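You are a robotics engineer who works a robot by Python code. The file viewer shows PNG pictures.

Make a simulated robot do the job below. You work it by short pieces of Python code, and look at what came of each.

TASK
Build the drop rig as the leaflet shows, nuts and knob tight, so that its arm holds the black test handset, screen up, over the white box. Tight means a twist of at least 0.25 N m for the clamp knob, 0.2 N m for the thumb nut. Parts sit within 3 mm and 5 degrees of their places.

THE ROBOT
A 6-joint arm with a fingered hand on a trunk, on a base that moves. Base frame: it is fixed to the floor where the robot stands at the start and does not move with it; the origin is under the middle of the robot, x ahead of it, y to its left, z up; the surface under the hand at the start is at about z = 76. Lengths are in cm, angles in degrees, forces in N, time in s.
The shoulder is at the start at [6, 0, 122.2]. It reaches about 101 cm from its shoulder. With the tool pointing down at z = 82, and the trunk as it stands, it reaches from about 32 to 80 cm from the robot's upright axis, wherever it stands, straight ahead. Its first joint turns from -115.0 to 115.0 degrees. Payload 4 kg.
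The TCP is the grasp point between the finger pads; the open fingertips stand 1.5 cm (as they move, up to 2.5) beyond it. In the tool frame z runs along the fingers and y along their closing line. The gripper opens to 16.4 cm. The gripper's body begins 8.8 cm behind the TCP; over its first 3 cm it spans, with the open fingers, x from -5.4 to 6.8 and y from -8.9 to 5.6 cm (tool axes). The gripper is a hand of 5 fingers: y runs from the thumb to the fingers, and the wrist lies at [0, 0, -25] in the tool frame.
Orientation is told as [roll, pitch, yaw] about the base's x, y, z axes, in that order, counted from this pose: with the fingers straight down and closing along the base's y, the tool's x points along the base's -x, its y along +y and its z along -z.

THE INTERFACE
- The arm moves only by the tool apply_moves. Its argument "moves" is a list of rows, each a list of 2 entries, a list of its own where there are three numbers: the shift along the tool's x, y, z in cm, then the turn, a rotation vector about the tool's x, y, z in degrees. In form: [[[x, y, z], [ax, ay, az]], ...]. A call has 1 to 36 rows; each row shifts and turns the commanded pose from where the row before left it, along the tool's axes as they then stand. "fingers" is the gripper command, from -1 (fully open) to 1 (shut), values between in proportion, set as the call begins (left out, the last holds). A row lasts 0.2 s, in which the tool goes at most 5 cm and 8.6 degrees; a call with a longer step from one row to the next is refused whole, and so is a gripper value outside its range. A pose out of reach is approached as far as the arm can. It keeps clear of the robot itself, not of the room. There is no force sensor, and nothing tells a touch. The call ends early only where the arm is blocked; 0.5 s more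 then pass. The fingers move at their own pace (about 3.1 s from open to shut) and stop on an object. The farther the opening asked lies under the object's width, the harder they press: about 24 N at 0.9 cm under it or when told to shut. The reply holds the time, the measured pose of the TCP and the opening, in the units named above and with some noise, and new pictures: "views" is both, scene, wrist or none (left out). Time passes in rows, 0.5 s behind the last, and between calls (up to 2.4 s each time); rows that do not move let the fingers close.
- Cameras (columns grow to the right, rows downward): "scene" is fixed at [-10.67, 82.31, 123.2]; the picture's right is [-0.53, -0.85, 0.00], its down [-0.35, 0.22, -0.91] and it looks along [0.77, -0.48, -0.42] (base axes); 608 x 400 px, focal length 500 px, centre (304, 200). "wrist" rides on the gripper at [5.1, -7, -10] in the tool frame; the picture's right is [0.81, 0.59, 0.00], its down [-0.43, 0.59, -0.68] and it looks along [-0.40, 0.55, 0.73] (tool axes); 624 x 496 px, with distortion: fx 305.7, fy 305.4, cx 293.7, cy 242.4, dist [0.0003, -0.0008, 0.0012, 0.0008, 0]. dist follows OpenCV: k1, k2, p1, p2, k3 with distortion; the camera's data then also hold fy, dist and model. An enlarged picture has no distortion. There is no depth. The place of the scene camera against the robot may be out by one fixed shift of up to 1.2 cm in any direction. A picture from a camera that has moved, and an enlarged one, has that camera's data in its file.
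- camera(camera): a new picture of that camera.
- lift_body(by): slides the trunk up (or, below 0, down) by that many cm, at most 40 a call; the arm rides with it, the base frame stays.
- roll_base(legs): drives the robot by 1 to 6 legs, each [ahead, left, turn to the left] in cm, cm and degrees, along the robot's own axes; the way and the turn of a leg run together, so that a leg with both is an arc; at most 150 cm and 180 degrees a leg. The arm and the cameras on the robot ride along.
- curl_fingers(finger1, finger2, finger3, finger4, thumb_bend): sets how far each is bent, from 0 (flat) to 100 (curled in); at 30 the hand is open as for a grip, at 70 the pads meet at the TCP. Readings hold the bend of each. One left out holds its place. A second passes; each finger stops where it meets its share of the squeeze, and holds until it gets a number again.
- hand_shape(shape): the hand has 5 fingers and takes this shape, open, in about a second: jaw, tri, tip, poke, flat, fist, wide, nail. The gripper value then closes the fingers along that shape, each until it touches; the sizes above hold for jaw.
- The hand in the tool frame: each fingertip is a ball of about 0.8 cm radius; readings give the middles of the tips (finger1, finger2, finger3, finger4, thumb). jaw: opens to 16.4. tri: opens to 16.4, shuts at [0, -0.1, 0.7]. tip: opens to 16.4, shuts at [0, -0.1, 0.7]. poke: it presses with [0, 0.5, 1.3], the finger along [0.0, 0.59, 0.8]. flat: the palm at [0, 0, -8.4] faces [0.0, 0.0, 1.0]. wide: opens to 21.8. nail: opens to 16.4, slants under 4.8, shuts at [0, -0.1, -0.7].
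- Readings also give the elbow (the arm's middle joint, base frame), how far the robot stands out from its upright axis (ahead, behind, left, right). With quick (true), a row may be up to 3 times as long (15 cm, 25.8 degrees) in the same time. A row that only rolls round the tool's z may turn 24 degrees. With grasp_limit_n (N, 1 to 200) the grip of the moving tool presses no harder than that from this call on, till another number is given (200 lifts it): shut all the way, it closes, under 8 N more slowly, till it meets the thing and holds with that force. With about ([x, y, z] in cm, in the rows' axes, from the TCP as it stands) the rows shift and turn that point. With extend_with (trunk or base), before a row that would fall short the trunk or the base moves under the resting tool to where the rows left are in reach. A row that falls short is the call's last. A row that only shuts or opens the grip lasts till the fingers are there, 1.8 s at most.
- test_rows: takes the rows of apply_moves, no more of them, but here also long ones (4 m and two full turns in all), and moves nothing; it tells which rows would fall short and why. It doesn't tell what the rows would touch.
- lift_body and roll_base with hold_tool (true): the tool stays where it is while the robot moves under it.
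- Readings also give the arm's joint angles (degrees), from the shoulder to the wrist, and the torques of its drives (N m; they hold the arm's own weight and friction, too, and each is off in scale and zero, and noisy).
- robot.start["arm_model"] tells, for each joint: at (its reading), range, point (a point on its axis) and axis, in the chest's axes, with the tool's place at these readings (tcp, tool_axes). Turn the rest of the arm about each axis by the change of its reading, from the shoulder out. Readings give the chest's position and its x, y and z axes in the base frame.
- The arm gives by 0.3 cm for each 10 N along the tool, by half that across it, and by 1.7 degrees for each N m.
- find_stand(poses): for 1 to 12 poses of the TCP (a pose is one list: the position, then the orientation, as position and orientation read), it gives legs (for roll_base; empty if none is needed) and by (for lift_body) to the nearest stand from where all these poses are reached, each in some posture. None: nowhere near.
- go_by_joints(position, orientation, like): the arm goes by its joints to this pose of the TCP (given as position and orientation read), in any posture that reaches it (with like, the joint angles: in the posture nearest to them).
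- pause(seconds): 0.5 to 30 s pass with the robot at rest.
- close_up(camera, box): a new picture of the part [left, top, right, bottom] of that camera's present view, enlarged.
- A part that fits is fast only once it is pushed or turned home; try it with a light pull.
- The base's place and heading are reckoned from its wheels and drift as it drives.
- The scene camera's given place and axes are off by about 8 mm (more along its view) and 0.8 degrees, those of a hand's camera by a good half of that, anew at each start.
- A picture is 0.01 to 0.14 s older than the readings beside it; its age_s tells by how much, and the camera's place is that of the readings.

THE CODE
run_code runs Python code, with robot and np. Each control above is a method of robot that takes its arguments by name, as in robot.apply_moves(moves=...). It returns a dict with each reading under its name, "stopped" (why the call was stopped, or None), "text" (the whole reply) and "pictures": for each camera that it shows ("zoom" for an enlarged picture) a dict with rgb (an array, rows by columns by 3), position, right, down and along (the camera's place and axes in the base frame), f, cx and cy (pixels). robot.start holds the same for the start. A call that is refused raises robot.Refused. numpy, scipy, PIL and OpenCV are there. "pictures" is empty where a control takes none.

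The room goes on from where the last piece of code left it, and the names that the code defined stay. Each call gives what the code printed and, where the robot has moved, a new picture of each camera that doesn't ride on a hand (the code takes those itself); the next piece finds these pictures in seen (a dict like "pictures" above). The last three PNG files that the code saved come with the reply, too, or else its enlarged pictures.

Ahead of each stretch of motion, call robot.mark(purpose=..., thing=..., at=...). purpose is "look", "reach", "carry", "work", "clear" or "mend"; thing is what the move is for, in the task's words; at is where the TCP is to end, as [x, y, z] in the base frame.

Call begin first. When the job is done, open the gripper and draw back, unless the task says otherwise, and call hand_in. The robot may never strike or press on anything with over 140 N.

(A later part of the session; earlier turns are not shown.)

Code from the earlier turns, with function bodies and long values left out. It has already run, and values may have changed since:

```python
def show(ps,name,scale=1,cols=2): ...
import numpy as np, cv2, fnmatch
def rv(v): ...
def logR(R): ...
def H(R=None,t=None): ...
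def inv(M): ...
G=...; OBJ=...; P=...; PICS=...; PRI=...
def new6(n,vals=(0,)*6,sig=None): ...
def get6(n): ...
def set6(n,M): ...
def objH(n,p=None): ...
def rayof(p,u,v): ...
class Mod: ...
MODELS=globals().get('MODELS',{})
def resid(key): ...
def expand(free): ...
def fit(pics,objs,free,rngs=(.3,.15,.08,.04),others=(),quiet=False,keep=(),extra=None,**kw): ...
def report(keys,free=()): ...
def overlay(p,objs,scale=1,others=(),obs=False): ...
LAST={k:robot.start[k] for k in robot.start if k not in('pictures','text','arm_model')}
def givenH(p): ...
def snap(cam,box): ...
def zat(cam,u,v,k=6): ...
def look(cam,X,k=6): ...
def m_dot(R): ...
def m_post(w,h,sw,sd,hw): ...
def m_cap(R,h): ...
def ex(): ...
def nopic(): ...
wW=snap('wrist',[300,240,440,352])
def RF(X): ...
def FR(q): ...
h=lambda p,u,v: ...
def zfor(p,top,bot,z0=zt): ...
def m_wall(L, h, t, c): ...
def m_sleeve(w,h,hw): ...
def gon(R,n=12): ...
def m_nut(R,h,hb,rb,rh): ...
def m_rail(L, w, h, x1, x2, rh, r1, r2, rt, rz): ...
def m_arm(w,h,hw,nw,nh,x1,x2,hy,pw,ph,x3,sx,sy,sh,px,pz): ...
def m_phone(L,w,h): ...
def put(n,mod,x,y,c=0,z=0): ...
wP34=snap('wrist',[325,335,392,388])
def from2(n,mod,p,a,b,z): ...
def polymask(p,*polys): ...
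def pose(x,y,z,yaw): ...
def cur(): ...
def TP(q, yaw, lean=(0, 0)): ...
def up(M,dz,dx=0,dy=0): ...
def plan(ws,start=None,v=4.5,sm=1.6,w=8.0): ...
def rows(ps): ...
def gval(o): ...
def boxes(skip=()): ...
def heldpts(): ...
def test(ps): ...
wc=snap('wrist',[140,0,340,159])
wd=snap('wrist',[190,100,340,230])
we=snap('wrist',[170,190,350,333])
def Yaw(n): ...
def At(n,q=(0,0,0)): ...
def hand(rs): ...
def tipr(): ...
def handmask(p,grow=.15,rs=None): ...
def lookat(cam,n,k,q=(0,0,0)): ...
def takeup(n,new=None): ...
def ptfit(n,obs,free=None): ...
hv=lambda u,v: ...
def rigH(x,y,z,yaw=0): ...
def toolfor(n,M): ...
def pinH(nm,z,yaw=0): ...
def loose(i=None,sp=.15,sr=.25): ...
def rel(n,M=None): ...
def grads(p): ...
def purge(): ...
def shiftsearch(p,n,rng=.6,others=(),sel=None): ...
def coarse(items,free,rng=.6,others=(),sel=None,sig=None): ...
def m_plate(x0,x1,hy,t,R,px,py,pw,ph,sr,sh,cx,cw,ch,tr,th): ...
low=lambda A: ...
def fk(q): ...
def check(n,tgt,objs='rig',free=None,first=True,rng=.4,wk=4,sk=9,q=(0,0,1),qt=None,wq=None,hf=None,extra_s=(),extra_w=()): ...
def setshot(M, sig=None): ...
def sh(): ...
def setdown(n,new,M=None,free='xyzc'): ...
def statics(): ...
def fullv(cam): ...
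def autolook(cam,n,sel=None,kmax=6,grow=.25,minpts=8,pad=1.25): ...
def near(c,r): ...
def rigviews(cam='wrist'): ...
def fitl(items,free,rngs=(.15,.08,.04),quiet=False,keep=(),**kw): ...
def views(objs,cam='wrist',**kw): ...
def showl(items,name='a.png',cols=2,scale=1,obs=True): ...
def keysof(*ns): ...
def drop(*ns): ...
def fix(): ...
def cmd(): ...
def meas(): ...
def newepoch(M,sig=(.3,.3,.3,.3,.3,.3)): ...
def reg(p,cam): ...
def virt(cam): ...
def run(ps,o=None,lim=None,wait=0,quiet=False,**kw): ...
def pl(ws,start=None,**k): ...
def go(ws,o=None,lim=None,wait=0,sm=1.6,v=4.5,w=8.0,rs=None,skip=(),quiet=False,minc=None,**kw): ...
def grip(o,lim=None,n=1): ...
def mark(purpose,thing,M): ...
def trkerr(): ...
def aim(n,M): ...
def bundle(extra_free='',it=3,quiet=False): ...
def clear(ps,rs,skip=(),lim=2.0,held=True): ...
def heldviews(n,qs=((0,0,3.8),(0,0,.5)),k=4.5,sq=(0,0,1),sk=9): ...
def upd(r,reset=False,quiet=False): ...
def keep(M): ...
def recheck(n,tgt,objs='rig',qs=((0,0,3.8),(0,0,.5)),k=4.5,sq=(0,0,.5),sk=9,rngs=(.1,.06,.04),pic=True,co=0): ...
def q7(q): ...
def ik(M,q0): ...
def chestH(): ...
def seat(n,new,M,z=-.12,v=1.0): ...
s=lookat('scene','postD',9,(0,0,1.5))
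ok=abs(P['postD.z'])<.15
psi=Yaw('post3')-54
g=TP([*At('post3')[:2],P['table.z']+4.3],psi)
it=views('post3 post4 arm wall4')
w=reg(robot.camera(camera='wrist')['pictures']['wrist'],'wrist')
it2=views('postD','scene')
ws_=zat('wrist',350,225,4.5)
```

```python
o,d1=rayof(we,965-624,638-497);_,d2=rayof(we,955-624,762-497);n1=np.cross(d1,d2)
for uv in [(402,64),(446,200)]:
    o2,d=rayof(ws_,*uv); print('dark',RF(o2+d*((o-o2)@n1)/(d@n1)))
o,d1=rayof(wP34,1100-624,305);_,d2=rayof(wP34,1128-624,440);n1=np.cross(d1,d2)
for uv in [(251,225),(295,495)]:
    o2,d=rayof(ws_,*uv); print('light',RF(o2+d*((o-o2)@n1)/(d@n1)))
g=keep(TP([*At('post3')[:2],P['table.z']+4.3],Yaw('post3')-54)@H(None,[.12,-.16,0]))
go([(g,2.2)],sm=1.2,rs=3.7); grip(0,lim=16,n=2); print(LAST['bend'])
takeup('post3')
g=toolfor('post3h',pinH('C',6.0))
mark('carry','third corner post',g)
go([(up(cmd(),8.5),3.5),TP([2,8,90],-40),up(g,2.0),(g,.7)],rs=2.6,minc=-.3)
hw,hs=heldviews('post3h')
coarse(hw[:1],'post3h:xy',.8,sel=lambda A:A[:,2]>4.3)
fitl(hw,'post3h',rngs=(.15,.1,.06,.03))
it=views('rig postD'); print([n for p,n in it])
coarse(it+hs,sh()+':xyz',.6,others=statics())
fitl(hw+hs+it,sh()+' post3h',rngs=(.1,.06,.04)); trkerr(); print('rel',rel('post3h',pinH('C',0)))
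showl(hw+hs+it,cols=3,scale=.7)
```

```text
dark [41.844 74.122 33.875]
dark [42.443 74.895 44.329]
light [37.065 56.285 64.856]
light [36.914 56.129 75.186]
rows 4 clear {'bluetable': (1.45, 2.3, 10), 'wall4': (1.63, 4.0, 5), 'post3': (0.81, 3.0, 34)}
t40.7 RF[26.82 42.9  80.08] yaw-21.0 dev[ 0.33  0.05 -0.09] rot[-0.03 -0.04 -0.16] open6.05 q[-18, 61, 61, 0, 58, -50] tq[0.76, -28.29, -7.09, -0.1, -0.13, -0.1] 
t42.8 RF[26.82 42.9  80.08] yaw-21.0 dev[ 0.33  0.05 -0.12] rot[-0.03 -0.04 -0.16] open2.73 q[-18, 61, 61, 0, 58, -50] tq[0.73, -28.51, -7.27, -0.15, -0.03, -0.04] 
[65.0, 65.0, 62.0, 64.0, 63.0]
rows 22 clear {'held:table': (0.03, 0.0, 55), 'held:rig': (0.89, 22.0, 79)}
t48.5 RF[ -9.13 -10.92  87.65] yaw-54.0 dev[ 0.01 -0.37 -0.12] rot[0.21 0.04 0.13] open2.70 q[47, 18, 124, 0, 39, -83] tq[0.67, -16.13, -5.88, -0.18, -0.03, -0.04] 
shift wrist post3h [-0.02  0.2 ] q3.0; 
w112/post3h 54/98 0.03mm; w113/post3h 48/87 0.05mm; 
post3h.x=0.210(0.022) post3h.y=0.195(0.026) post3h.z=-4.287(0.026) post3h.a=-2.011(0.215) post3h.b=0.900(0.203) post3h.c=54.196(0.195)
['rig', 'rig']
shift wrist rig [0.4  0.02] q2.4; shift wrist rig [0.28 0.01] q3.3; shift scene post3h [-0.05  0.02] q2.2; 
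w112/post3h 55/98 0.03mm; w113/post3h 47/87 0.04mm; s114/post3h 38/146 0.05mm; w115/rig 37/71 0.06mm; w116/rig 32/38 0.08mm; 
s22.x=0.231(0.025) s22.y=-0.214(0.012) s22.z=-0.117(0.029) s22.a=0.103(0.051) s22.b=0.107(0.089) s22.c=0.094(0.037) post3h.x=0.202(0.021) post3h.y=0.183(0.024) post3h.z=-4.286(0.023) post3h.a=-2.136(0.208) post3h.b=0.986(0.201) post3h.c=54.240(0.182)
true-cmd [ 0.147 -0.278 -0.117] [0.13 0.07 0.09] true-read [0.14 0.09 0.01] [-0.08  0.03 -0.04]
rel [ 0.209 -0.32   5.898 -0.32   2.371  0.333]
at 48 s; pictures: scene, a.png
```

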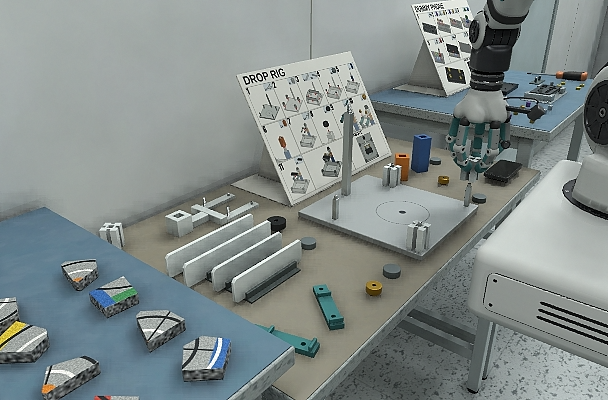

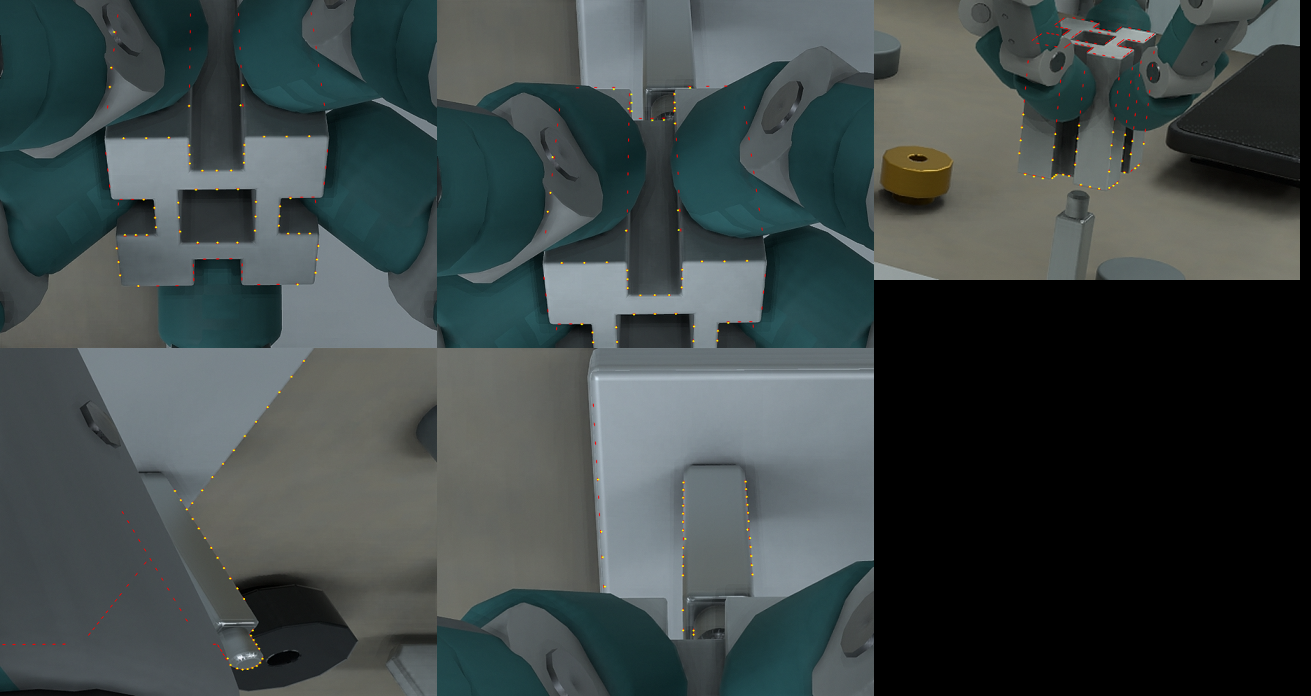

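```python
G['wallx']=41.8
def keep(M,f=1):
    C=cmd(); T=cur(); return H(rv(f*logR(C[:3,:3]@T[:3,:3].T))@M[:3,:3],M[:3,3]+(C[:3,3]-T[:3,3])*[f,f,1])
def aim(n,M,f=1): return keep(toolfor(n,M),f)
bundle()
go([(aim('post3h',pinH('C',5.55),.6),.35),(aim('post3h',pinH('C',4.7),.6),.4)],sm=1,w=1.5)
_=recheck('post3h',pinH('C',0),'rig postD',co=.3)
```

```text
S.x=0.302(0.343) S.y=0.439(0.339) S.z=-0.674(0.326) S.a=0.236(0.010) S.b=0.241(0.012) S.c=0.181(0.208) W.x=-0.081(0.187) W.y=0.118(0.251) W.z=-0.122(0.270) W.a=0.100(0.090) W.b=-0.033(0.124) W.c=0.334(0.130) E1.x=0.153(0.230) E1.y=0.003(0.225) E1.c=-0.161(0.215) E2.x=-0.015(0.195) E2.y=0.050(0.198) E2.z=0.030(0.095) E2.a=-0.108(0.096) E2.b=0.038(0.118) E2.c=0.251(0.181) table.z=75.746(0.329) rig.x=56.708(0.251) rig.y=17.904(0.252) rig.z=77.355(0.329) rig.c=19.478(0.208)
poor: s39/cap4 82/82 0.17mm; s39/nut2 84/84 0.20mm; w54/nut1 49/78 0.17mm; w76/nut2 36/78 0.19mm; w96/postB 9/13 0.17mm; 

t50.0 RF[ -9.59 -10.85  86.41] yaw-54.3 dev[ 0.23 -0.17 -0.14] rot[-0.08  0.26 -0.07] open2.73 q[48, 18, 126, 3, 35, -86] tq[0.98, -15.63, -5.75, -0.1, -0.22, -0.1] 
shift wrist rig [0.17 0.1 ] q2.9; shift wrist rig [-0.12 -0.1 ] q3.1; shift scene post3h [-0.17  0.09] q2.3; 
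w117/post3h 55/97 0.04mm; w118/post3h 47/87 0.05mm; s119/post3h 38/146 0.02mm; w120/rig 35/68 0.05mm; w121/rig 25/28 0.13mm; 
s23.x=0.116(0.027) s23.y=0.082(0.011) s23.z=-0.157(0.029) s23.a=-0.178(0.053) s23.b=0.149(0.093) s23.c=-0.138(0.040) post3h.x=0.342(0.021) post3h.y=0.351(0.024) post3h.z=-4.293(0.023) post3h.a=-2.070(0.199) post3h.b=0.687(0.197) post3h.c=54.008(0.184)
true-cmd [ 0.136  0.039 -0.157] [-0.12  0.2  -0.14] true-read [-0.1   0.21 -0.02] [-0.04 -0.06 -0.06]
rel [ 0.124  0.061  4.626 -0.393 -0.1   -0.386]
at 50 s; pictures: scene, a.png
```

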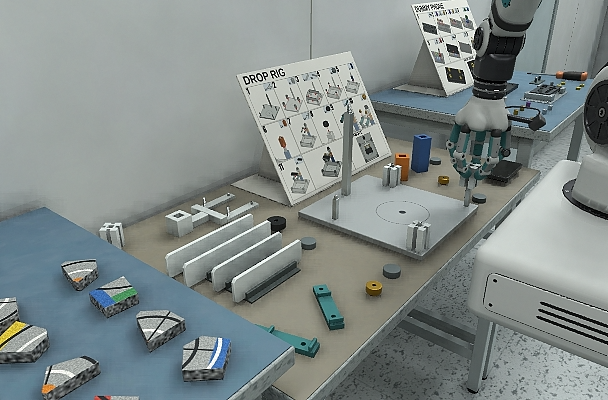

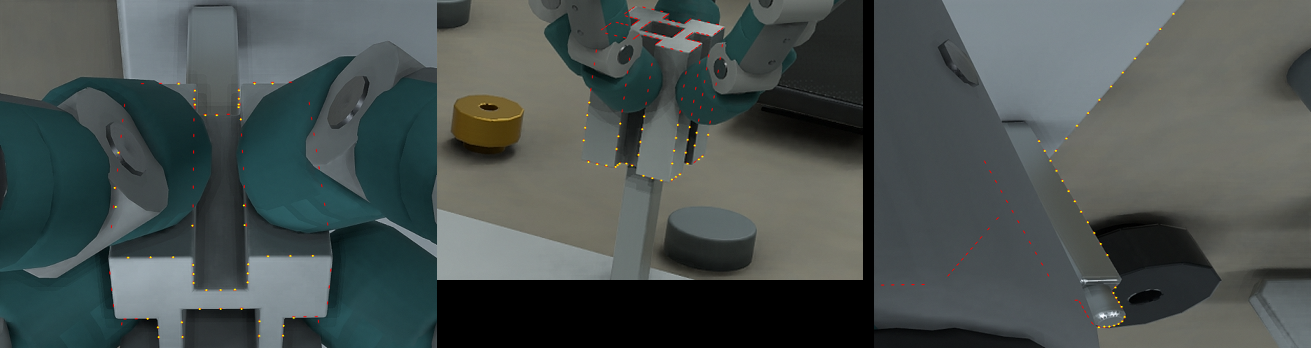

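```python
def zcheck(n,tgt,sq=(0,0,1),sk=9,rng=.8):
    # where the held part really is, from the scene camera and the wrist
    hw,hs=heldviews(n,sq=sq,sk=sk); v0=get6(n); coarse(hw[:1],n+':z',.3,sel=lambda A:A[:,2]>4.3); fitl(hw,n,rngs=(.08,.04),quiet=True); d=get6(n)-v0
    coarse(hs,sh()+':xyz',rng,others=statics()); r=rel(n,tgt); print('slip',d.round(2),'rel',r); drop(n); return r,d
go([(aim('post3h',pinH('C',4.5),.9),.15),(aim('post3h',pinH('C',3.5),.9),.45)],sm=1)
r_,d_=zcheck('post3h',pinH('C',0))
assert r_[2]<3.8
seat('post3h','postC',pinH('C',0))
s=lookat('scene','postC',9,(0,0,1.5)); show([overlay(s,'postC')],'a.png')
```

```text
t51.5 RF[ -9.7  -10.94  85.29] yaw-53.9 dev[-0.02 -0.27 -0.09] rot[-0.11 -0.35 -0.04] open2.76 q[49, 19, 126, 4, 34, -88] tq[1.27, -16.09, -4.44, -0.29, 0.25, -0.09] 
shift wrist post3h [0. 0.] q4.4; 
shift scene post3h [ 0.17 -0.07] q2.2; 
slip [ 0.01  0.08 -0.01  0.87 -0.13 -0.05] rel [-0.061  0.027  3.596  0.397 -0.763 -0.063]
t53.2 RF[ -9.58 -10.94  81.58] yaw-53.8 dev[ 0.11 -0.32 -0.04] rot[ 0.11 -0.01  0.09] open2.77 q[48, 25, 125, 3, 30, -86] tq[0.22, -16.79, -4.33, -0.18, -0.27, 0.0]
at 53 s; pictures: scene, a.png
```

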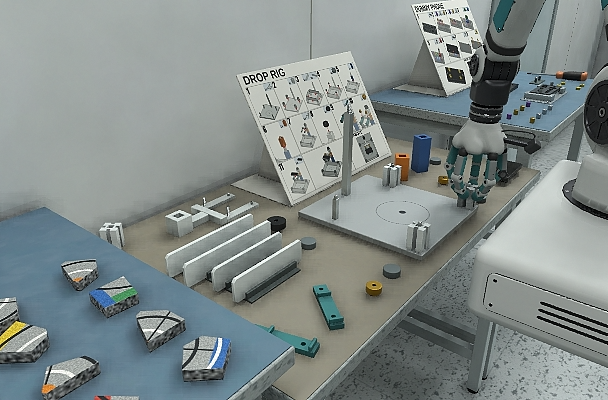

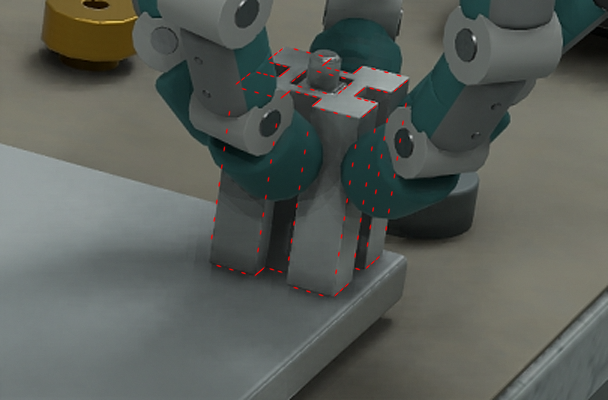

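```python
mark('clear','third corner post',up(cmd(),7)); grip(5.6,n=1)
def g4(): return TP([*At('post4')[:2],P['table.z']+3.1],Yaw('post4')-54,(3.3,-11.5))@H(None,[.12,-.16,-1.3])
g=g4(); ws_=[(up(cmd(),6.5),3),TP([3,12,89],-40),up(g,8,-3,-1),(up(g,5.6,-1,-.3),1.2)]
test(pl(ws_+[g])); clear(pl([g],start=up(g,5.6,-1,-.3)),3.7)
mark('reach','fourth corner post',g)
go(ws_,o=6.0,rs=3.7,minc=.4)
it=views('post4 arm'); print([n for p,n in it])
coarse([x for x in it if x[1]=='post4'],sh()+':xyz',.7)
fitl([x for x in it if x[1].startswith('post')],sh()); trkerr()
it2=views('postC','scene'); fitl(it2,'postC:xyzc',rngs=(.15,.08,.04)); P['postC.z']=0
s=look('scene',cur()[:3,3]+[0,0,4],3.5)
showl(it,cols=2,scale=.7); show([s],'b.png',1)
```

```text
t54.7 RF[ -9.58 -10.94  81.58] yaw-53.8 dev[ 0.05 -0.22 -0.09] rot[0.19 0.05 0.09] open5.43 q[48, 25, 125, 3, 29, -86] tq[0.62, -17.12, -4.65, -0.12, -0.07, -0.03] 
every row is in reach
fingertips at the last pose, as now bent (base frame): [[72.1, 69.0, 78.6], [73.1, 73.0, 79.3], [77.3, 73.2, 80.1], [78.8, 69.4, 79.8], [75.7, 66.8, 78.9]]
rows 3 clear {'table': (1.99, 3.0, 6), 'bluetable': (1.66, 3.0, 10), 'roomwall': (1.25, 3.0, 24), 'post4': (0.8, 2.7, 20)}
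rows 22 clear {'rig': (1.58, 0.3, 20), 'postC': (0.59, 0.3, 20)}
t60.0 RF[34.14 42.81 85.68] yaw-16.3 dev[ 0.09 -0.26  0.06] rot[0.01 0.26 0.05] open5.86 q[-17, 60, 54, 0, 54, -57] tq[0.81, -28.79, -7.98, -0.11, -0.32, -0.12] 
['post4']
shift wrist post4 [0.19 0.39] q3.3; 
w126/post4 114/118 0.04mm; 
s27.x=-0.060(0.020) s27.y=-0.425(0.023) s27.z=-0.074(0.026) s27.a=-0.175(0.129) s27.b=0.085(0.121) s27.c=-0.030(0.127)
true-cmd [-0.197 -0.381 -0.073] [-0.14  0.14 -0.03] true-read [-0.28 -0.12 -0.13] [-0.15 -0.12 -0.08]
s127/postC 119/120 0.04mm; 
postC.x=-8.903(0.020) postC.y=-10.915(0.056) postC.z=-0.011(0.025) postC.c=0.363(0.279)
at 60 s; pictures: scene, a.png, b.png
```

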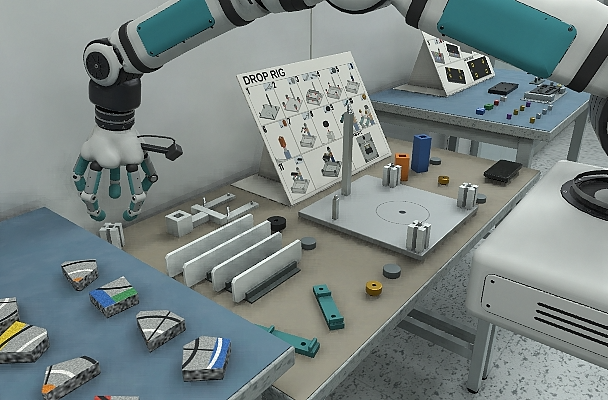

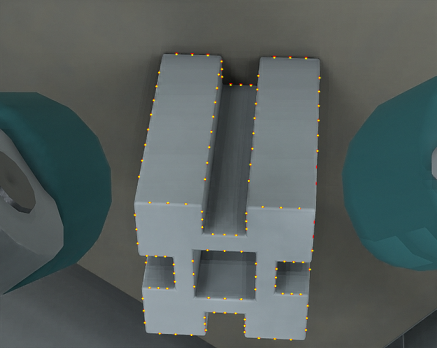

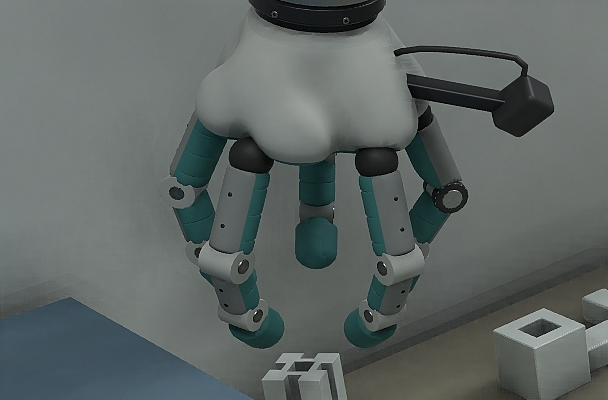

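```python
g=keep(g4(),.5)
go([(g,2.0)],sm=1.2,rs=3.7); grip(0,lim=16,n=2); print(LAST['bend'])
takeup('post4')
hw,hs=heldviews('post4h')
coarse(hw[:1],'post4h:xy',.8,sel=lambda A:A[:,2]>4.3)
fitl(hw,'post4h',rngs=(.3,.2,.15,.1,.06,.03)); showl(hw+hs,cols=3,scale=.7)
```

```text
rows 4 clear {'bluetable': (1.48, 4.0, 10), 'roomwall': (1.16, 4.0, 24), 'post4': (0.71, 4.0, 34)}
t61.3 RF[35.24 43.3  80.15] yaw-16.3 dev[-0.05 -0.16 -0.08] rot[-0.06  0.33  0.04] open5.86 q[-17, 68, 48, 0, 52, -56] tq[0.23, -29.61, -8.12, -0.24, -0.27, 0.0] 
t63.3 RF[35.24 43.3  80.15] yaw-16.3 dev[-0.05 -0.15 -0.11] rot[-0.06  0.33  0.04] open2.49 q[-17, 68, 48, 0, 52, -56] tq[0.69, -30.09, -8.06, -0.18, -0.48, -0.04] 
[67.0, 65.0, 62.0, 64.0, 65.0]
shift wrist post4h [0.06 0.28] q2.4; 
w129/post4h 56/96 0.05mm; w130/post4h 30/63 0.04mm; 
post4h.x=-0.118(0.022) post4h.y=0.310(0.028) post4h.z=-4.223(0.029) post4h.a=-5.034(0.211) post4h.b=7.750(0.190) post4h.c=56.498(0.196)
at 63 s; pictures: scene, a.png
```

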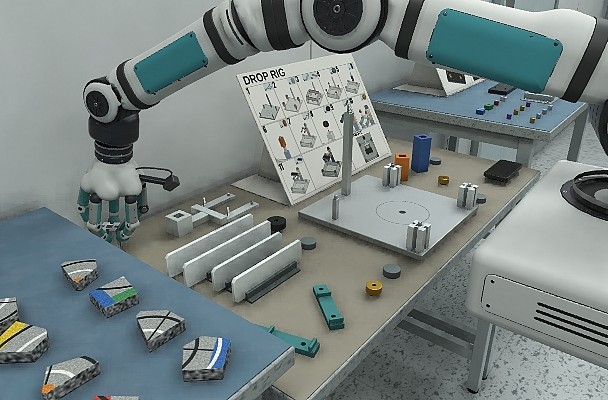

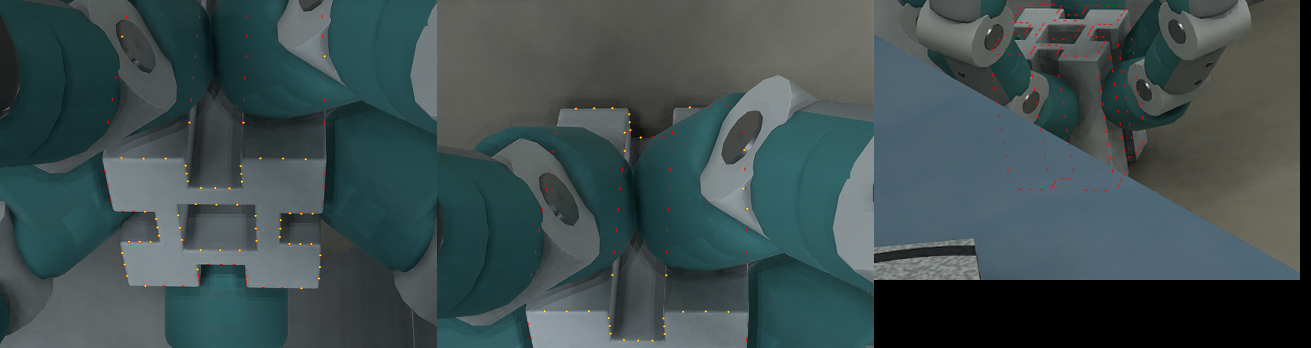

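```python
g=toolfor('post4h',pinH('A',6.0))
mark('carry','fourth corner post',g)
go([(up(cmd(),7.5,-1.5),3.5),up(g,2.2,-1,4),(up(g,1.2),1.5),(g,.6)],rs=2.6,minc=-.3)
def firstcheck(n,tgt,objs,top=4.3,co=.6,**k):
    drop(n); hw,hs=heldviews(n,**k)
    coarse(hw[:1],n+':xy',.8,sel=lambda A:A[:,2]>top)
    fitl(hw,n,rngs=(.2,.1,.06,.03),quiet=True)
    it=views(objs); print([n for p,n in it])
    coarse(it+hs,sh()+':xyz',co,others=statics())
    fitl(hw+hs+it,sh()+' '+n,rngs=(.1,.06,.04)); trkerr(); print('rel',rel(n,tgt))
    showl((hw+hs+it)[:6],cols=3,scale=.7); purge(); return hw,hs,it
_=firstcheck('post4h',pinH('A',0),'rig knob cap1')
```

```text
rows 18 clear {'bluetable': (1.98, 0.7, 10), 'roomwall': (1.58, 0.0, 24), 'held:table': (0.2, 0.0, 37), 'held:rig': (0.89, 18.0, 73)}
t67.4 RF[ 8.12 10.93 87.51] yaw-56.8 dev[-0.01 -0.4   0.06] rot[-0.25 -0.09  0.09] open2.40 q[10, 19, 122, -5, 30, -39] tq[0.6, -17.11, -5.9, -0.21, -0.34, -0.04] 
shift wrist post4h [0.05 0.01] q2.6; 
['rig', 'cap1']
shift wrist rig [0.25 0.05] q3.3; shift wrist cap1 [0.25 0.1 ] q2.3; shift scene post4h [ 0.19 -0.02] q2.1; 
w132/post4h 52/93 0.03mm; w133/post4h 37/75 0.05mm; s134/post4h 41/147 0.06mm; w135/rig 41/45 0.09mm; w136/cap1 80/81 0.12mm; 
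s30.x=-0.013(0.030) s30.y=-0.274(0.011) s30.z=-0.029(0.021) s30.a=-0.139(0.082) s30.b=0.149(0.136) s30.c=-0.169(0.113) post4h.x=0.023(0.018) post4h.y=0.464(0.017) post4h.z=-4.243(0.019) post4h.a=-3.358(0.176) post4h.b=5.693(0.190) post4h.c=53.988(0.183)
true-cmd [-0.103 -0.255 -0.028] [-0.08  0.19 -0.17] true-read [-0.09  0.14 -0.09] [ 0.17  0.27 -0.26]
rel [ 0.09  -0.296  5.981 -0.88  -2.344 -2.654]
at 67 s; pictures: scene, a.png
```

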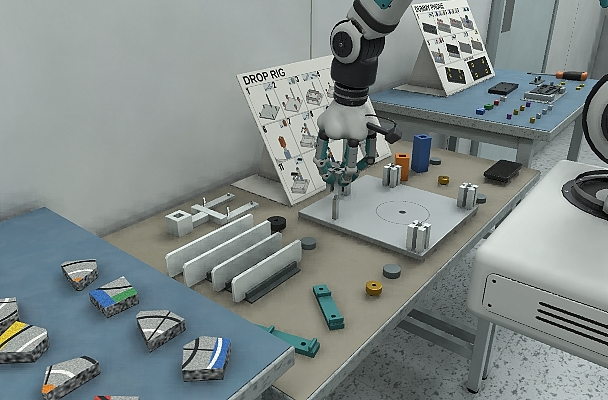

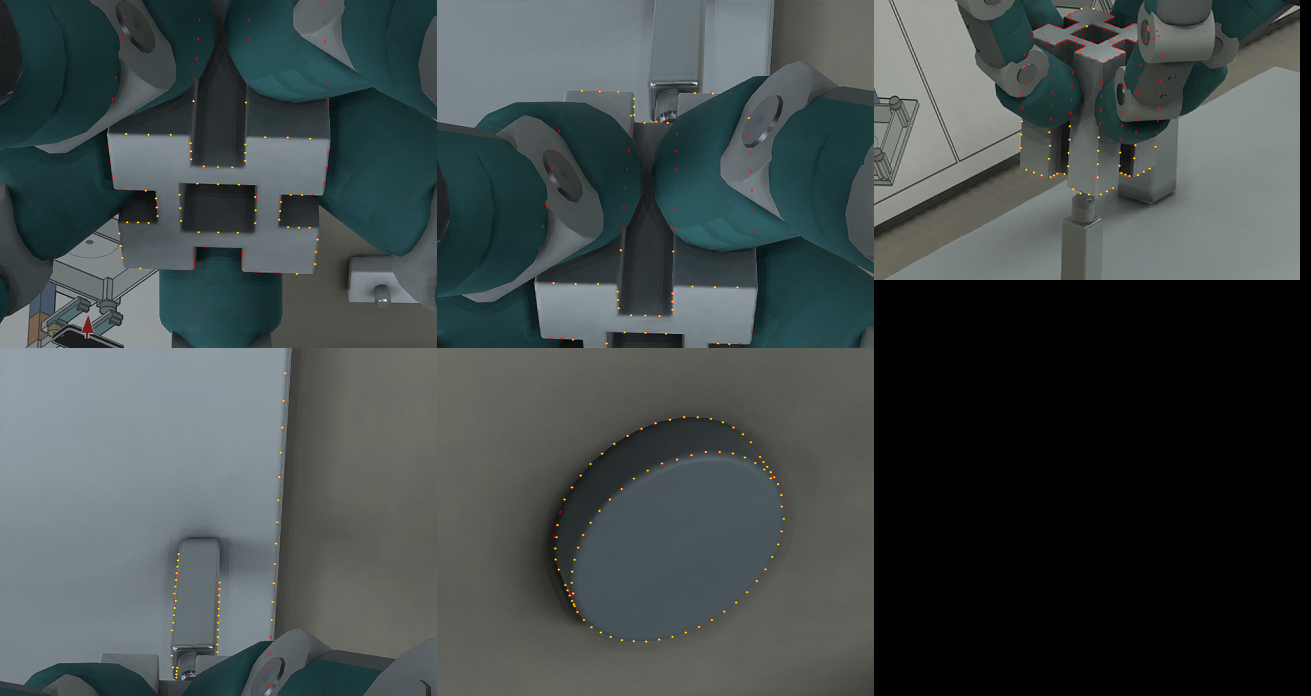

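```python
go([(aim('post4h',pinH('A',5.55),.35),.35),(aim('post4h',pinH('A',4.7),.35),.4)],sm=1,w=1.8)
_=recheck('post4h',pinH('A',0),'rig cap1 knob',co=.3)
```

```text
t69.1 RF[ 8.13 10.95 86.27] yaw-54.1 dev[-0.01 -0.42 -0.15] rot[-0.04 -0.1  -0.23] open2.42 q[11, 22, 120, -3, 31, -44] tq[0.68, -17.82, -5.65, -0.19, -0.33, -0.03] 
shift wrist rig [-0.01  0.01] q2.9; shift wrist rig [0.15 0.06] q3.7; shift wrist cap1 [0.   0.06] q2.3; shift scene post4h [0.04 0.13] q2.1; 
w137/post4h 53/92 0.05mm; w138/post4h 39/81 0.05mm; s139/post4h 39/145 0.07mm; w140/rig 28/32 0.10mm; w141/rig 20/46 0.01mm; w142/cap1 71/80 0.13mm; 
s31.x=-0.066(0.021) s31.y=-0.303(0.009) s31.z=-0.165(0.022) s31.a=0.076(0.078) s31.b=0.133(0.139) s31.c=-0.421(0.061) post4h.x=0.031(0.017) post4h.y=0.462(0.011) post4h.z=-4.253(0.016) post4h.a=-3.583(0.163) post4h.b=5.771(0.194) post4h.c=53.877(0.189)
true-cmd [-0.162 -0.264 -0.164] [ 0.11  0.1  -0.42] true-read [-0.15  0.16 -0.01] [ 0.16  0.21 -0.19]
rel [-0.123 -0.179  4.555  0.076  0.263 -0.481]
at 69 s; pictures: scene, a.png
```

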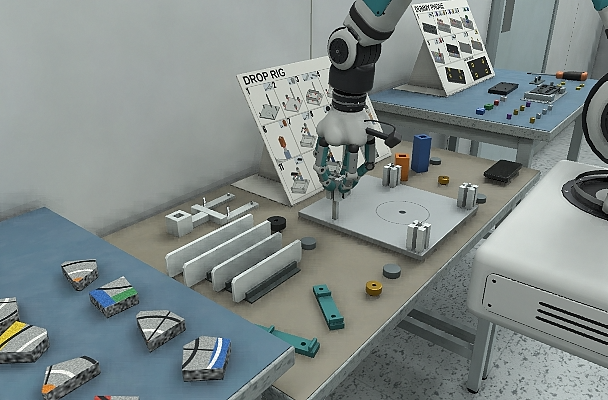

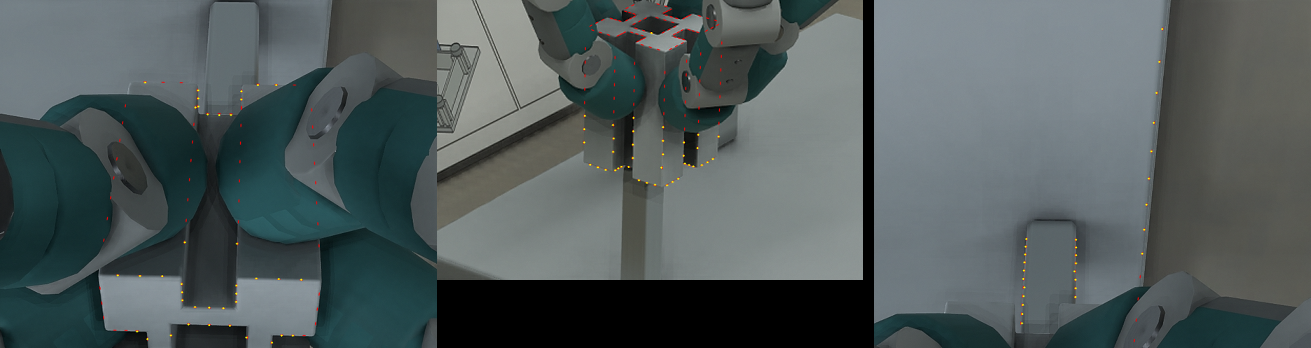

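```python
go([(aim('post4h',pinH('A',4.52),.75),.15),(aim('post4h',pinH('A',3.6),.75),.45)],sm=1)
r_,d_=zcheck('post4h',pinH('A',0))
assert r_[2]<3.9
seat('post4h','postA',pinH('A',0))
s=lookat('scene','postA',9,(0,0,1.5)); show([overlay(s,'postA')],'a.png')
```

```text
t70.4 RF[ 8.2  11.06 85.31] yaw-53.7 dev[ 0.14 -0.23 -0.12] rot[ 0.08  0.19 -0.11] open2.48 q[11, 23, 120, -3, 30, -44] tq[0.77, -17.88, -5.52, -0.15, -0.08, -0.08] 
shift wrist post4h [-0.02  0.  ] q4.4; 
shift scene post4h [-0.02  0.  ] q2.4; 
slip [ 0.01  0.01  0.    0.31 -0.04  0.  ] rel [-0.107  0.09   3.682  0.175 -0.25  -0.089]
t72.1 RF[ 8.32 10.99 81.51] yaw-53.6 dev[-0.09 -0.14 -0.01] rot[ 0.18 -0.12 -0.2 ] open2.43 q[11, 28, 120, -4, 26, -43] tq[0.4, -18.4, -5.98, -0.14, -0.84, -0.06]
at 72 s; pictures: scene, a.png
```

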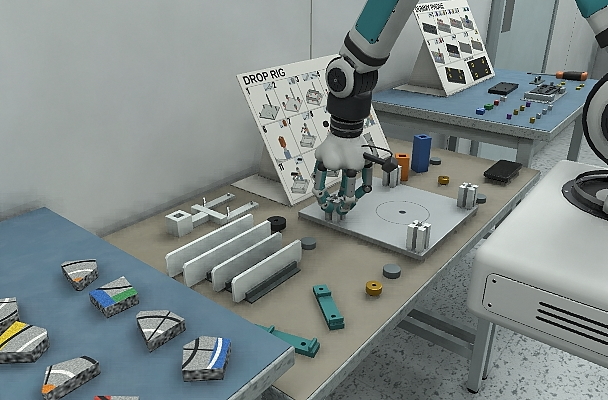

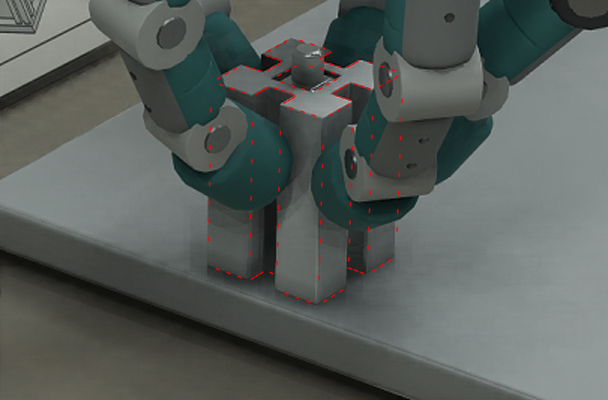

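```python
a=lookat('scene','wall1',22,(7.5,0,3.2)); b=lookat('scene','wall1',22,(7.5,0,.5))
pw=[p for p in PICS if p['shot']==19 and p['cam']=='wrist'][3]
show([a,b,pw,PICS[56]],'a.png')
```

```text
at 72 s; pictures: a.png
```

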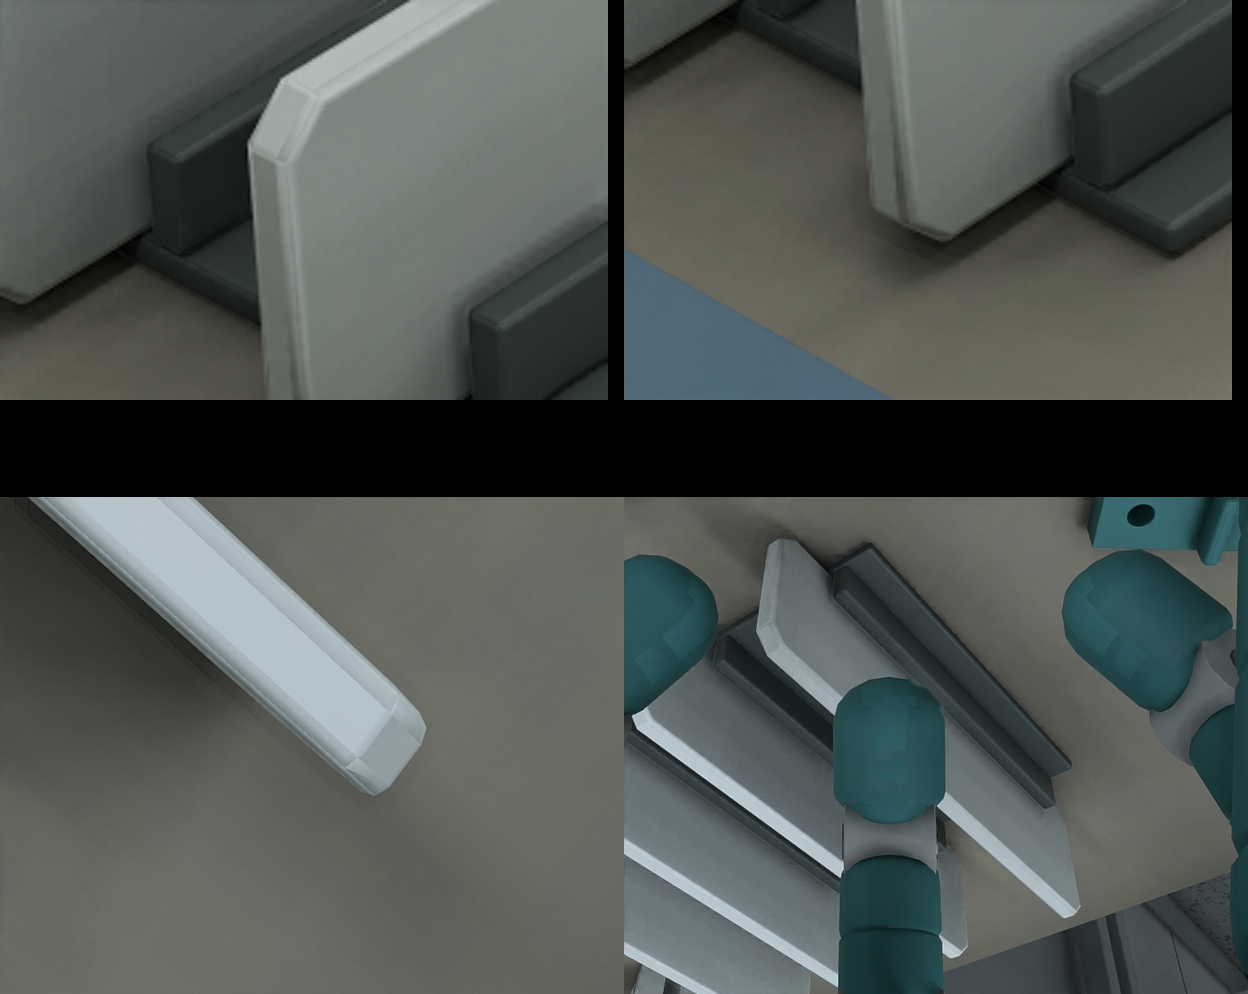

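```python
def m_wall(L,h,t,c):
    a=L/2; poly=[(-a+c,0),(a-c,0),(a,c),(a,h-c),(a-c,h),(-a+c,h),(-a,h-c),(-a,c)]
    m=Mod(); M=H(np.array([[1,0,0],[0,0,-1],[0,1,0.]])); r=.16
    m.prism([poly],-t/2,t/2,n=[36,3,14,3,36,3,14,3],nv=1,r=r,M=M,wb=1,wt=1,wv=.5,crease=False)
    for sx in (-1,1):
        for sy in (-1,1):
            for z,nz in ((r,-1),(h-r,1)): m.seg([sx*(a-c),sy*(t/2-r),z],[sx*(a-c-2),sy*(t/2-r),z],[0,sy,0],[0,0,nz],6,r,3)
    return m
MODELS['wl']=(m_wall,['wl_L','wall_h','wall_t','wall_c']); MODELS['ws']=(m_wall,['ws_L','wall_h','wall_t','wall_c'])
P.update(wl_L=19.85,ws_L=15.85,wall_h=4.3,wall_t=.6,wall_c=.4); zt=P['table.z']; ya=P['rig.c']
put('wall1','ws',5.74,33.65,90,.42);put('wall2','ws',10.25,33.62,90,.42);put('wall3','wl',14.68,33.68,90,.42);put('wall4','wl',19.1,33.72,90,.42)
inrack=lambda A:(A[:,2]>1.5)|(abs(A[:,0])>6.2)
sw1=snap('scene',[155,240,255,306]); sw2=snap('scene',[222,208,312,268]); polymask(sw1,[(0,165),(330,400),(0,400)])
WP=[sw1,sw2,wW,wc,wd,PICS[56],pw]
for p in WP[2:6]:
    rs=9.0 if p['shot']<2 else 3.9; p['mask']=handmask(p,.3,rs)
items=[(p,n) for p in WP for n in ('wall1','wall2','wall3','wall4')]
fitl(items,'wall1:xyzc wall2:xyzc wall3:xyzc wall4:xyzc',rngs=(.2,.12),sel=inrack,quiet=True)
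fitl(items,'wall1:xyzc wall2:xyzc wall3:xyzc wall4:xyzc wl_L ws_L wall_*',rngs=(.12,.08,.05,.04),sel=inrack)
for n in ('wall1','wall2','wall3','wall4'): print(At(n),Yaw(n))
show([overlay(p,'wall1 wall2 wall3 wall4') for p in (sw1,sw2,wd,pw)],'a.png')
```

```text
s149/wall1 40/40 0.05mm; s149/wall2 54/54 0.03mm; s149/wall3 54/54 0.09mm; s149/wall4 43/43 0.13mm; s150/wall1 59/60 0.04mm; s150/wall2 53/59 0.03mm; s150/wall3 44/44 0.04mm; s150/wall4 33/33 0.04mm; w24/wall1 33/62 0.11mm; w24/wall2 42/98 0.07mm; w24/wall3 56/108 0.11mm; w24/wall4 63/96 0.13mm; w48/wall1 72/72 0.20mm; w48/wall2 74/74 0.08mm; w48/wall3 25/30 0.20mm; w48/wall4 3/7 0.21mm; w49/wall1 43/43 0.10mm; w49/wall2 53/53 0.05mm; w49/wall3 59/59 0.12mm; w49/wall4 49/49 0.07mm; w56/wall1 79/98 0.21mm; w56/wall2 41/98 0.10mm; w56/wall3 19/38 0.17mm; w56/wall4 3/11 0.24mm; w108/wall4 34/34 0.06mm; 
wall1.x=50.856(0.003) wall1.y=51.640(0.005) wall1.z=0.397(0.008) wall1.c=109.392(0.023) wall2.x=55.063(0.004) wall2.y=53.162(0.005) wall2.z=0.397(0.009) wall2.c=109.535(0.028) wall3.x=59.270(0.006) wall3.y=54.620(0.006) wall3.z=0.412(0.009) wall3.c=109.470(0.028) wall4.x=63.463(0.005) wall4.y=56.105(0.006) wall4.z=0.429(0.008) wall4.c=109.453(0.027) wl_L=19.930(0.010) ws_L=15.926(0.009) wall_h=4.348(0.008) wall_t=0.609(0.004) wall_c=0.502(0.008)
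[ 5.733 33.757 76.143] 89.91389704901096
[10.206 33.789 76.143] 90.05651054768815
[14.658 33.761 76.158] 89.99216179291429
[19.106 33.763 76.175] 89.97488717669928
at 72 s; pictures: a.png
```

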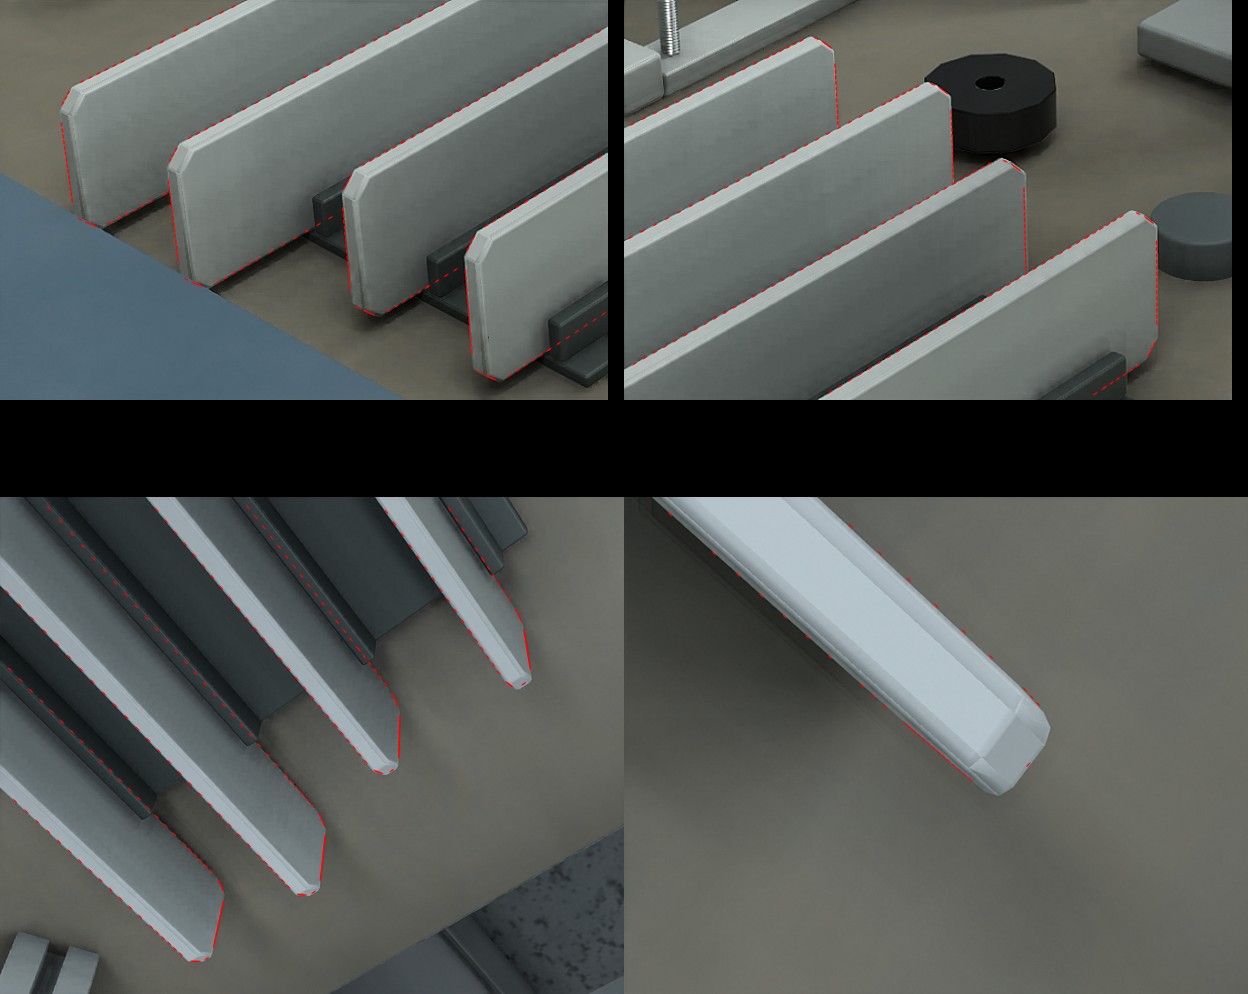

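```python
for n in ('wall1','wall2','wall3','wall4'): OBJ[n]['free']='xyzc'
mark('clear','fourth corner post',up(cmd(),7)); grip(5.6,n=1)
def gwall(n,dy=0): return TP([At(n)[0],At(n)[1]+dy,At(n)[2]+P['wall_h']-.1],Yaw(n)-180)
g=gwall('wall1')
mark('reach','short wall',g)
go([(up(cmd(),6.5),3),up(g,9)],rs=3.6,minc=.4)
r=robot.hand_shape(shape='tri'); upd(r); print(LAST['fingertips'],LAST['bend'])
go([(up(g,4.6),.4)],o=2.6,sm=1); print(LAST['fingertips'],LAST['bend'])
it=views('postA','scene'); fitl(it,'postA:xyzc',rngs=(.15,.08,.04)); P['postA.z']=0
w=reg(robot.camera(camera='wrist')['pictures']['wrist'],'wrist'); s=look('scene',cur()[:3,3]+[0,0,2],3)
show([overlay(w,'wall1 wall2 wall3 wall4 rig',1.3)],'a.png'); show([s],'b.png',1.3)
```

```text
t73.8 RF[ 8.32 10.99 81.51] yaw-53.6 dev[ 0.03 -0.17 -0.01] rot[ 0.18 -0.12 -0.2 ] open5.74 q[11, 28, 120, -3, 26, -43] tq[0.54, -18.18, -4.88, -0.18, -0.2, -0.05] 
rows 9 clear {'rig': (1.55, 0.3, 20), 'postA': (0.56, 0.3, 20)}
t76.1 RF[ 5.73 33.76 89.39] yaw-90.1 dev[ 0.29 -0.07 -0.01] rot[-0.3   0.1   0.35] open5.68 q[-17, 20, 116, 0, 44, 18] tq[1.1, -17.24, -5.83, -0.09, 0.08, -0.07] 
t77.0 RF[ 5.73 33.76 89.39] yaw-90.1 dev[ 0.3  -0.11 -0.02] rot[-0.2   0.2   0.35] open15.85 q[-17, 20, 116, 0, 44, 17] tq[0.73, -17.44, -6.2, -0.14, 0.01, -0.05] 
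[[11.02, -3.55, -0.73], [5.11, 7.1, 0.79], [-5.2, 7.18, 0.64], [-11.01, -3.57, -0.92], [0.01, -8.73, 0.81]] [8.0, 31.0, 31.0, 3.0, 32.0]
t79.9 RF[ 5.73 33.76 84.99] yaw-90.1 dev[ 0.1  -0.25 -0.19] rot[-0.2   0.2   0.35] open2.86 q[-16, 25, 117, 0, 38, 17] tq[0.71, -18.47, -5.39, -0.13, -0.02, -0.05] 
[[11.02, -3.55, -0.73], [1.17, 1.67, 0.58], [-1.18, 1.58, 0.62], [-11.18, -3.7, -1.04], [-0.01, -2.24, 0.62]] [3.0, 64.0, 64.0, 0.0, 62.0]
s151/postA 67/121 0.06mm; 
postA.x=8.963(0.034) postA.y=10.942(0.050) postA.z=-0.007(0.029) postA.c=-0.246(0.395)
at 80 s; pictures: scene, a.png, b.png
```

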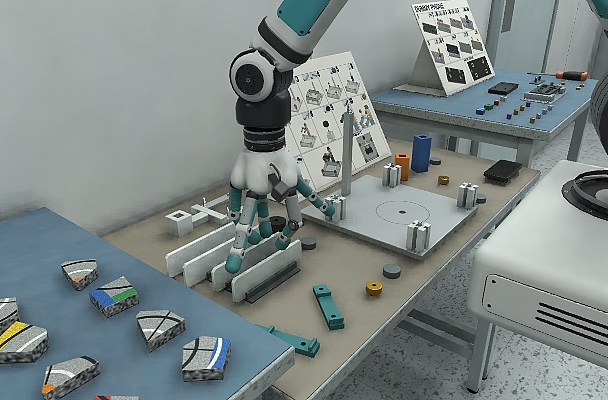

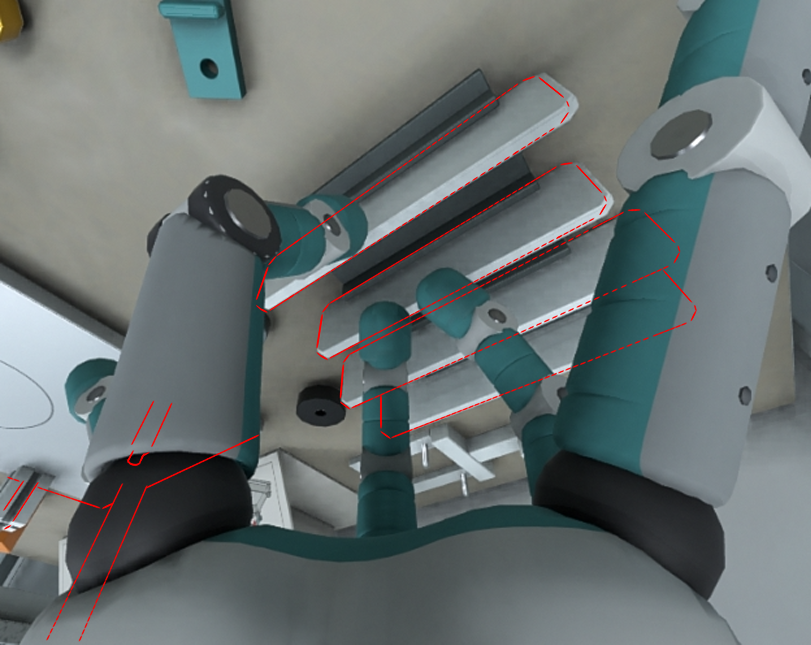

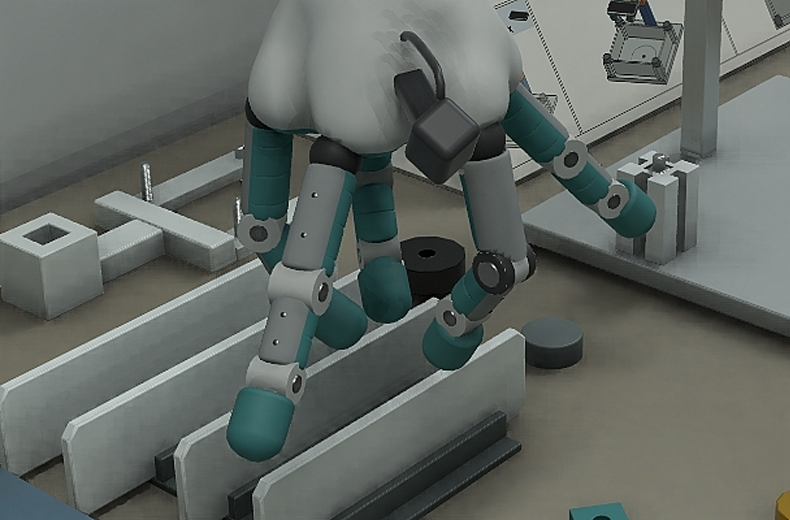

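```python
it=views('wall1 wall2',sel=inrack)+views('rail1 knob'); print([n for p,n in it])
coarse(it,sh()+':xyz',.6,others=statics())
fitl(it[:2],sh(),sel=inrack,rngs=(.15,.08),quiet=True); k=fitl(it[2:],sh(),keep=[(p['id'],n) for p,n in it[:2]]); fitl(it[:2],sh(),sel=inrack,rngs=(.06,.04),keep=k); trkerr()
bundle()
g=keep(gwall('wall1')@H(None,[0,.15,0]),.8)
go([(g,1.5)],o=3.1,sm=1.2,rs=[11.7,2.3,2.3,11.7,2.4]); grip(0,lim=22,n=2); print(LAST['bend'],LAST['fingertips'])
takeup('wall1'); print(get6('wall1h'))
w=reg(robot.camera(camera='wrist')['pictures']['wrist'],'wrist'); s=lookat('scene','wall1h',4,(0,0,3))
show([overlay(w,'wall1h'),overlay(s,'wall1h')],'a.png')
```

```text
['wall1', 'wall2', 'rail1', 'knob']
shift wrist wall1 [-0.21 -0.62] q2.9; shift wrist wall2 [ 0.3  -0.11] q2.9; shift wrist rail1 [ 0.22 -0.29] q3.3; shift wrist knob [ 0.07 -0.09] q3.4; 
w156/rail1 17/58 0.17mm; w157/knob 70/70 0.10mm; 
s37.x=0.087(0.011) s37.y=-0.248(0.019) s37.z=-0.057(0.020) s37.a=0.219(0.113) s37.b=0.022(0.070) s37.c=-0.287(0.035)
w154/wall1 25/73 0.12mm; w155/wall2 50/98 0.19mm; 
s37.x=0.067(0.010) s37.y=-0.218(0.017) s37.z=-0.183(0.017) s37.a=-0.164(0.096) s37.b=-0.153(0.061) s37.c=-0.225(0.033)
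true-cmd [-0.009 -0.228 -0.183] [-0.21 -0.09 -0.22] true-read [-0.11  0.02  0.01] [-0.01 -0.29 -0.57]
S.x=0.411(0.290) S.y=0.438(0.288) S.z=-0.514(0.305) S.a=0.246(0.009) S.b=0.243(0.011) S.c=0.195(0.194) W.x=-0.117(0.117) W.y=0.303(0.220) W.z=-0.173(0.228) W.a=0.099(0.075) W.b=-0.061(0.102) W.c=0.357(0.104) E1.x=0.181(0.224) E1.y=-0.060(0.219) E1.c=-0.119(0.212) E2.x=-0.001(0.188) E2.y=-0.026(0.191) E2.z=-0.008(0.087) E2.a=-0.170(0.072) E2.b=0.063(0.095) E2.c=0.224(0.175) table.z=75.918(0.305) rig.x=56.796(0.207) rig.y=17.962(0.208) rig.z=77.528(0.305) rig.c=19.490(0.194)
poor: s39/cap4 82/82 0.19mm; s39/nut2 84/84 0.21mm; w54/nut1 49/78 0.18mm; w76/nut2 36/78 0.19mm; w96/postB 9/13 0.22mm; w156/rail1 17/58 0.22mm; 

rows 4 clear {'rack': (1.61, 4.0, 20), 'wall1': (0.67, 3.0, 13), 'wall2': (0.11, 4.0, 19)}
t81.2 RF[ 5.87 33.8  80.67] yaw-90.0 dev[ 0.05 -0.31 -0.17] rot[-0.25  0.04  0.26] open2.98 q[-16, 31, 116, 0, 33, 17] tq[0.29, -19.69, -4.7, -0.15, -0.09, -0.02] 
t82.9 RF[ 5.87 33.8  80.67] yaw-90.0 dev[ 0.01 -0.32 -0.17] rot[-0.25  0.04  0.26] open0.30 q[-16, 31, 116, 0, 33, 17] tq[0.62, -19.62, -4.83, -0.18, -0.03, -0.03] 
[13.0, 69.0, 69.0, 12.0, 69.0] [[10.5, -3.34, -0.33], [0.6, 0.84, 0.76], [-0.46, 0.7, 0.68], [-10.64, -3.51, -0.57], [-0.05, -0.83, 0.61]]
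[  -0.014   -0.151   -4.25    -0.035    0.01  -179.986]
at 83 s; pictures: scene, a.png
```

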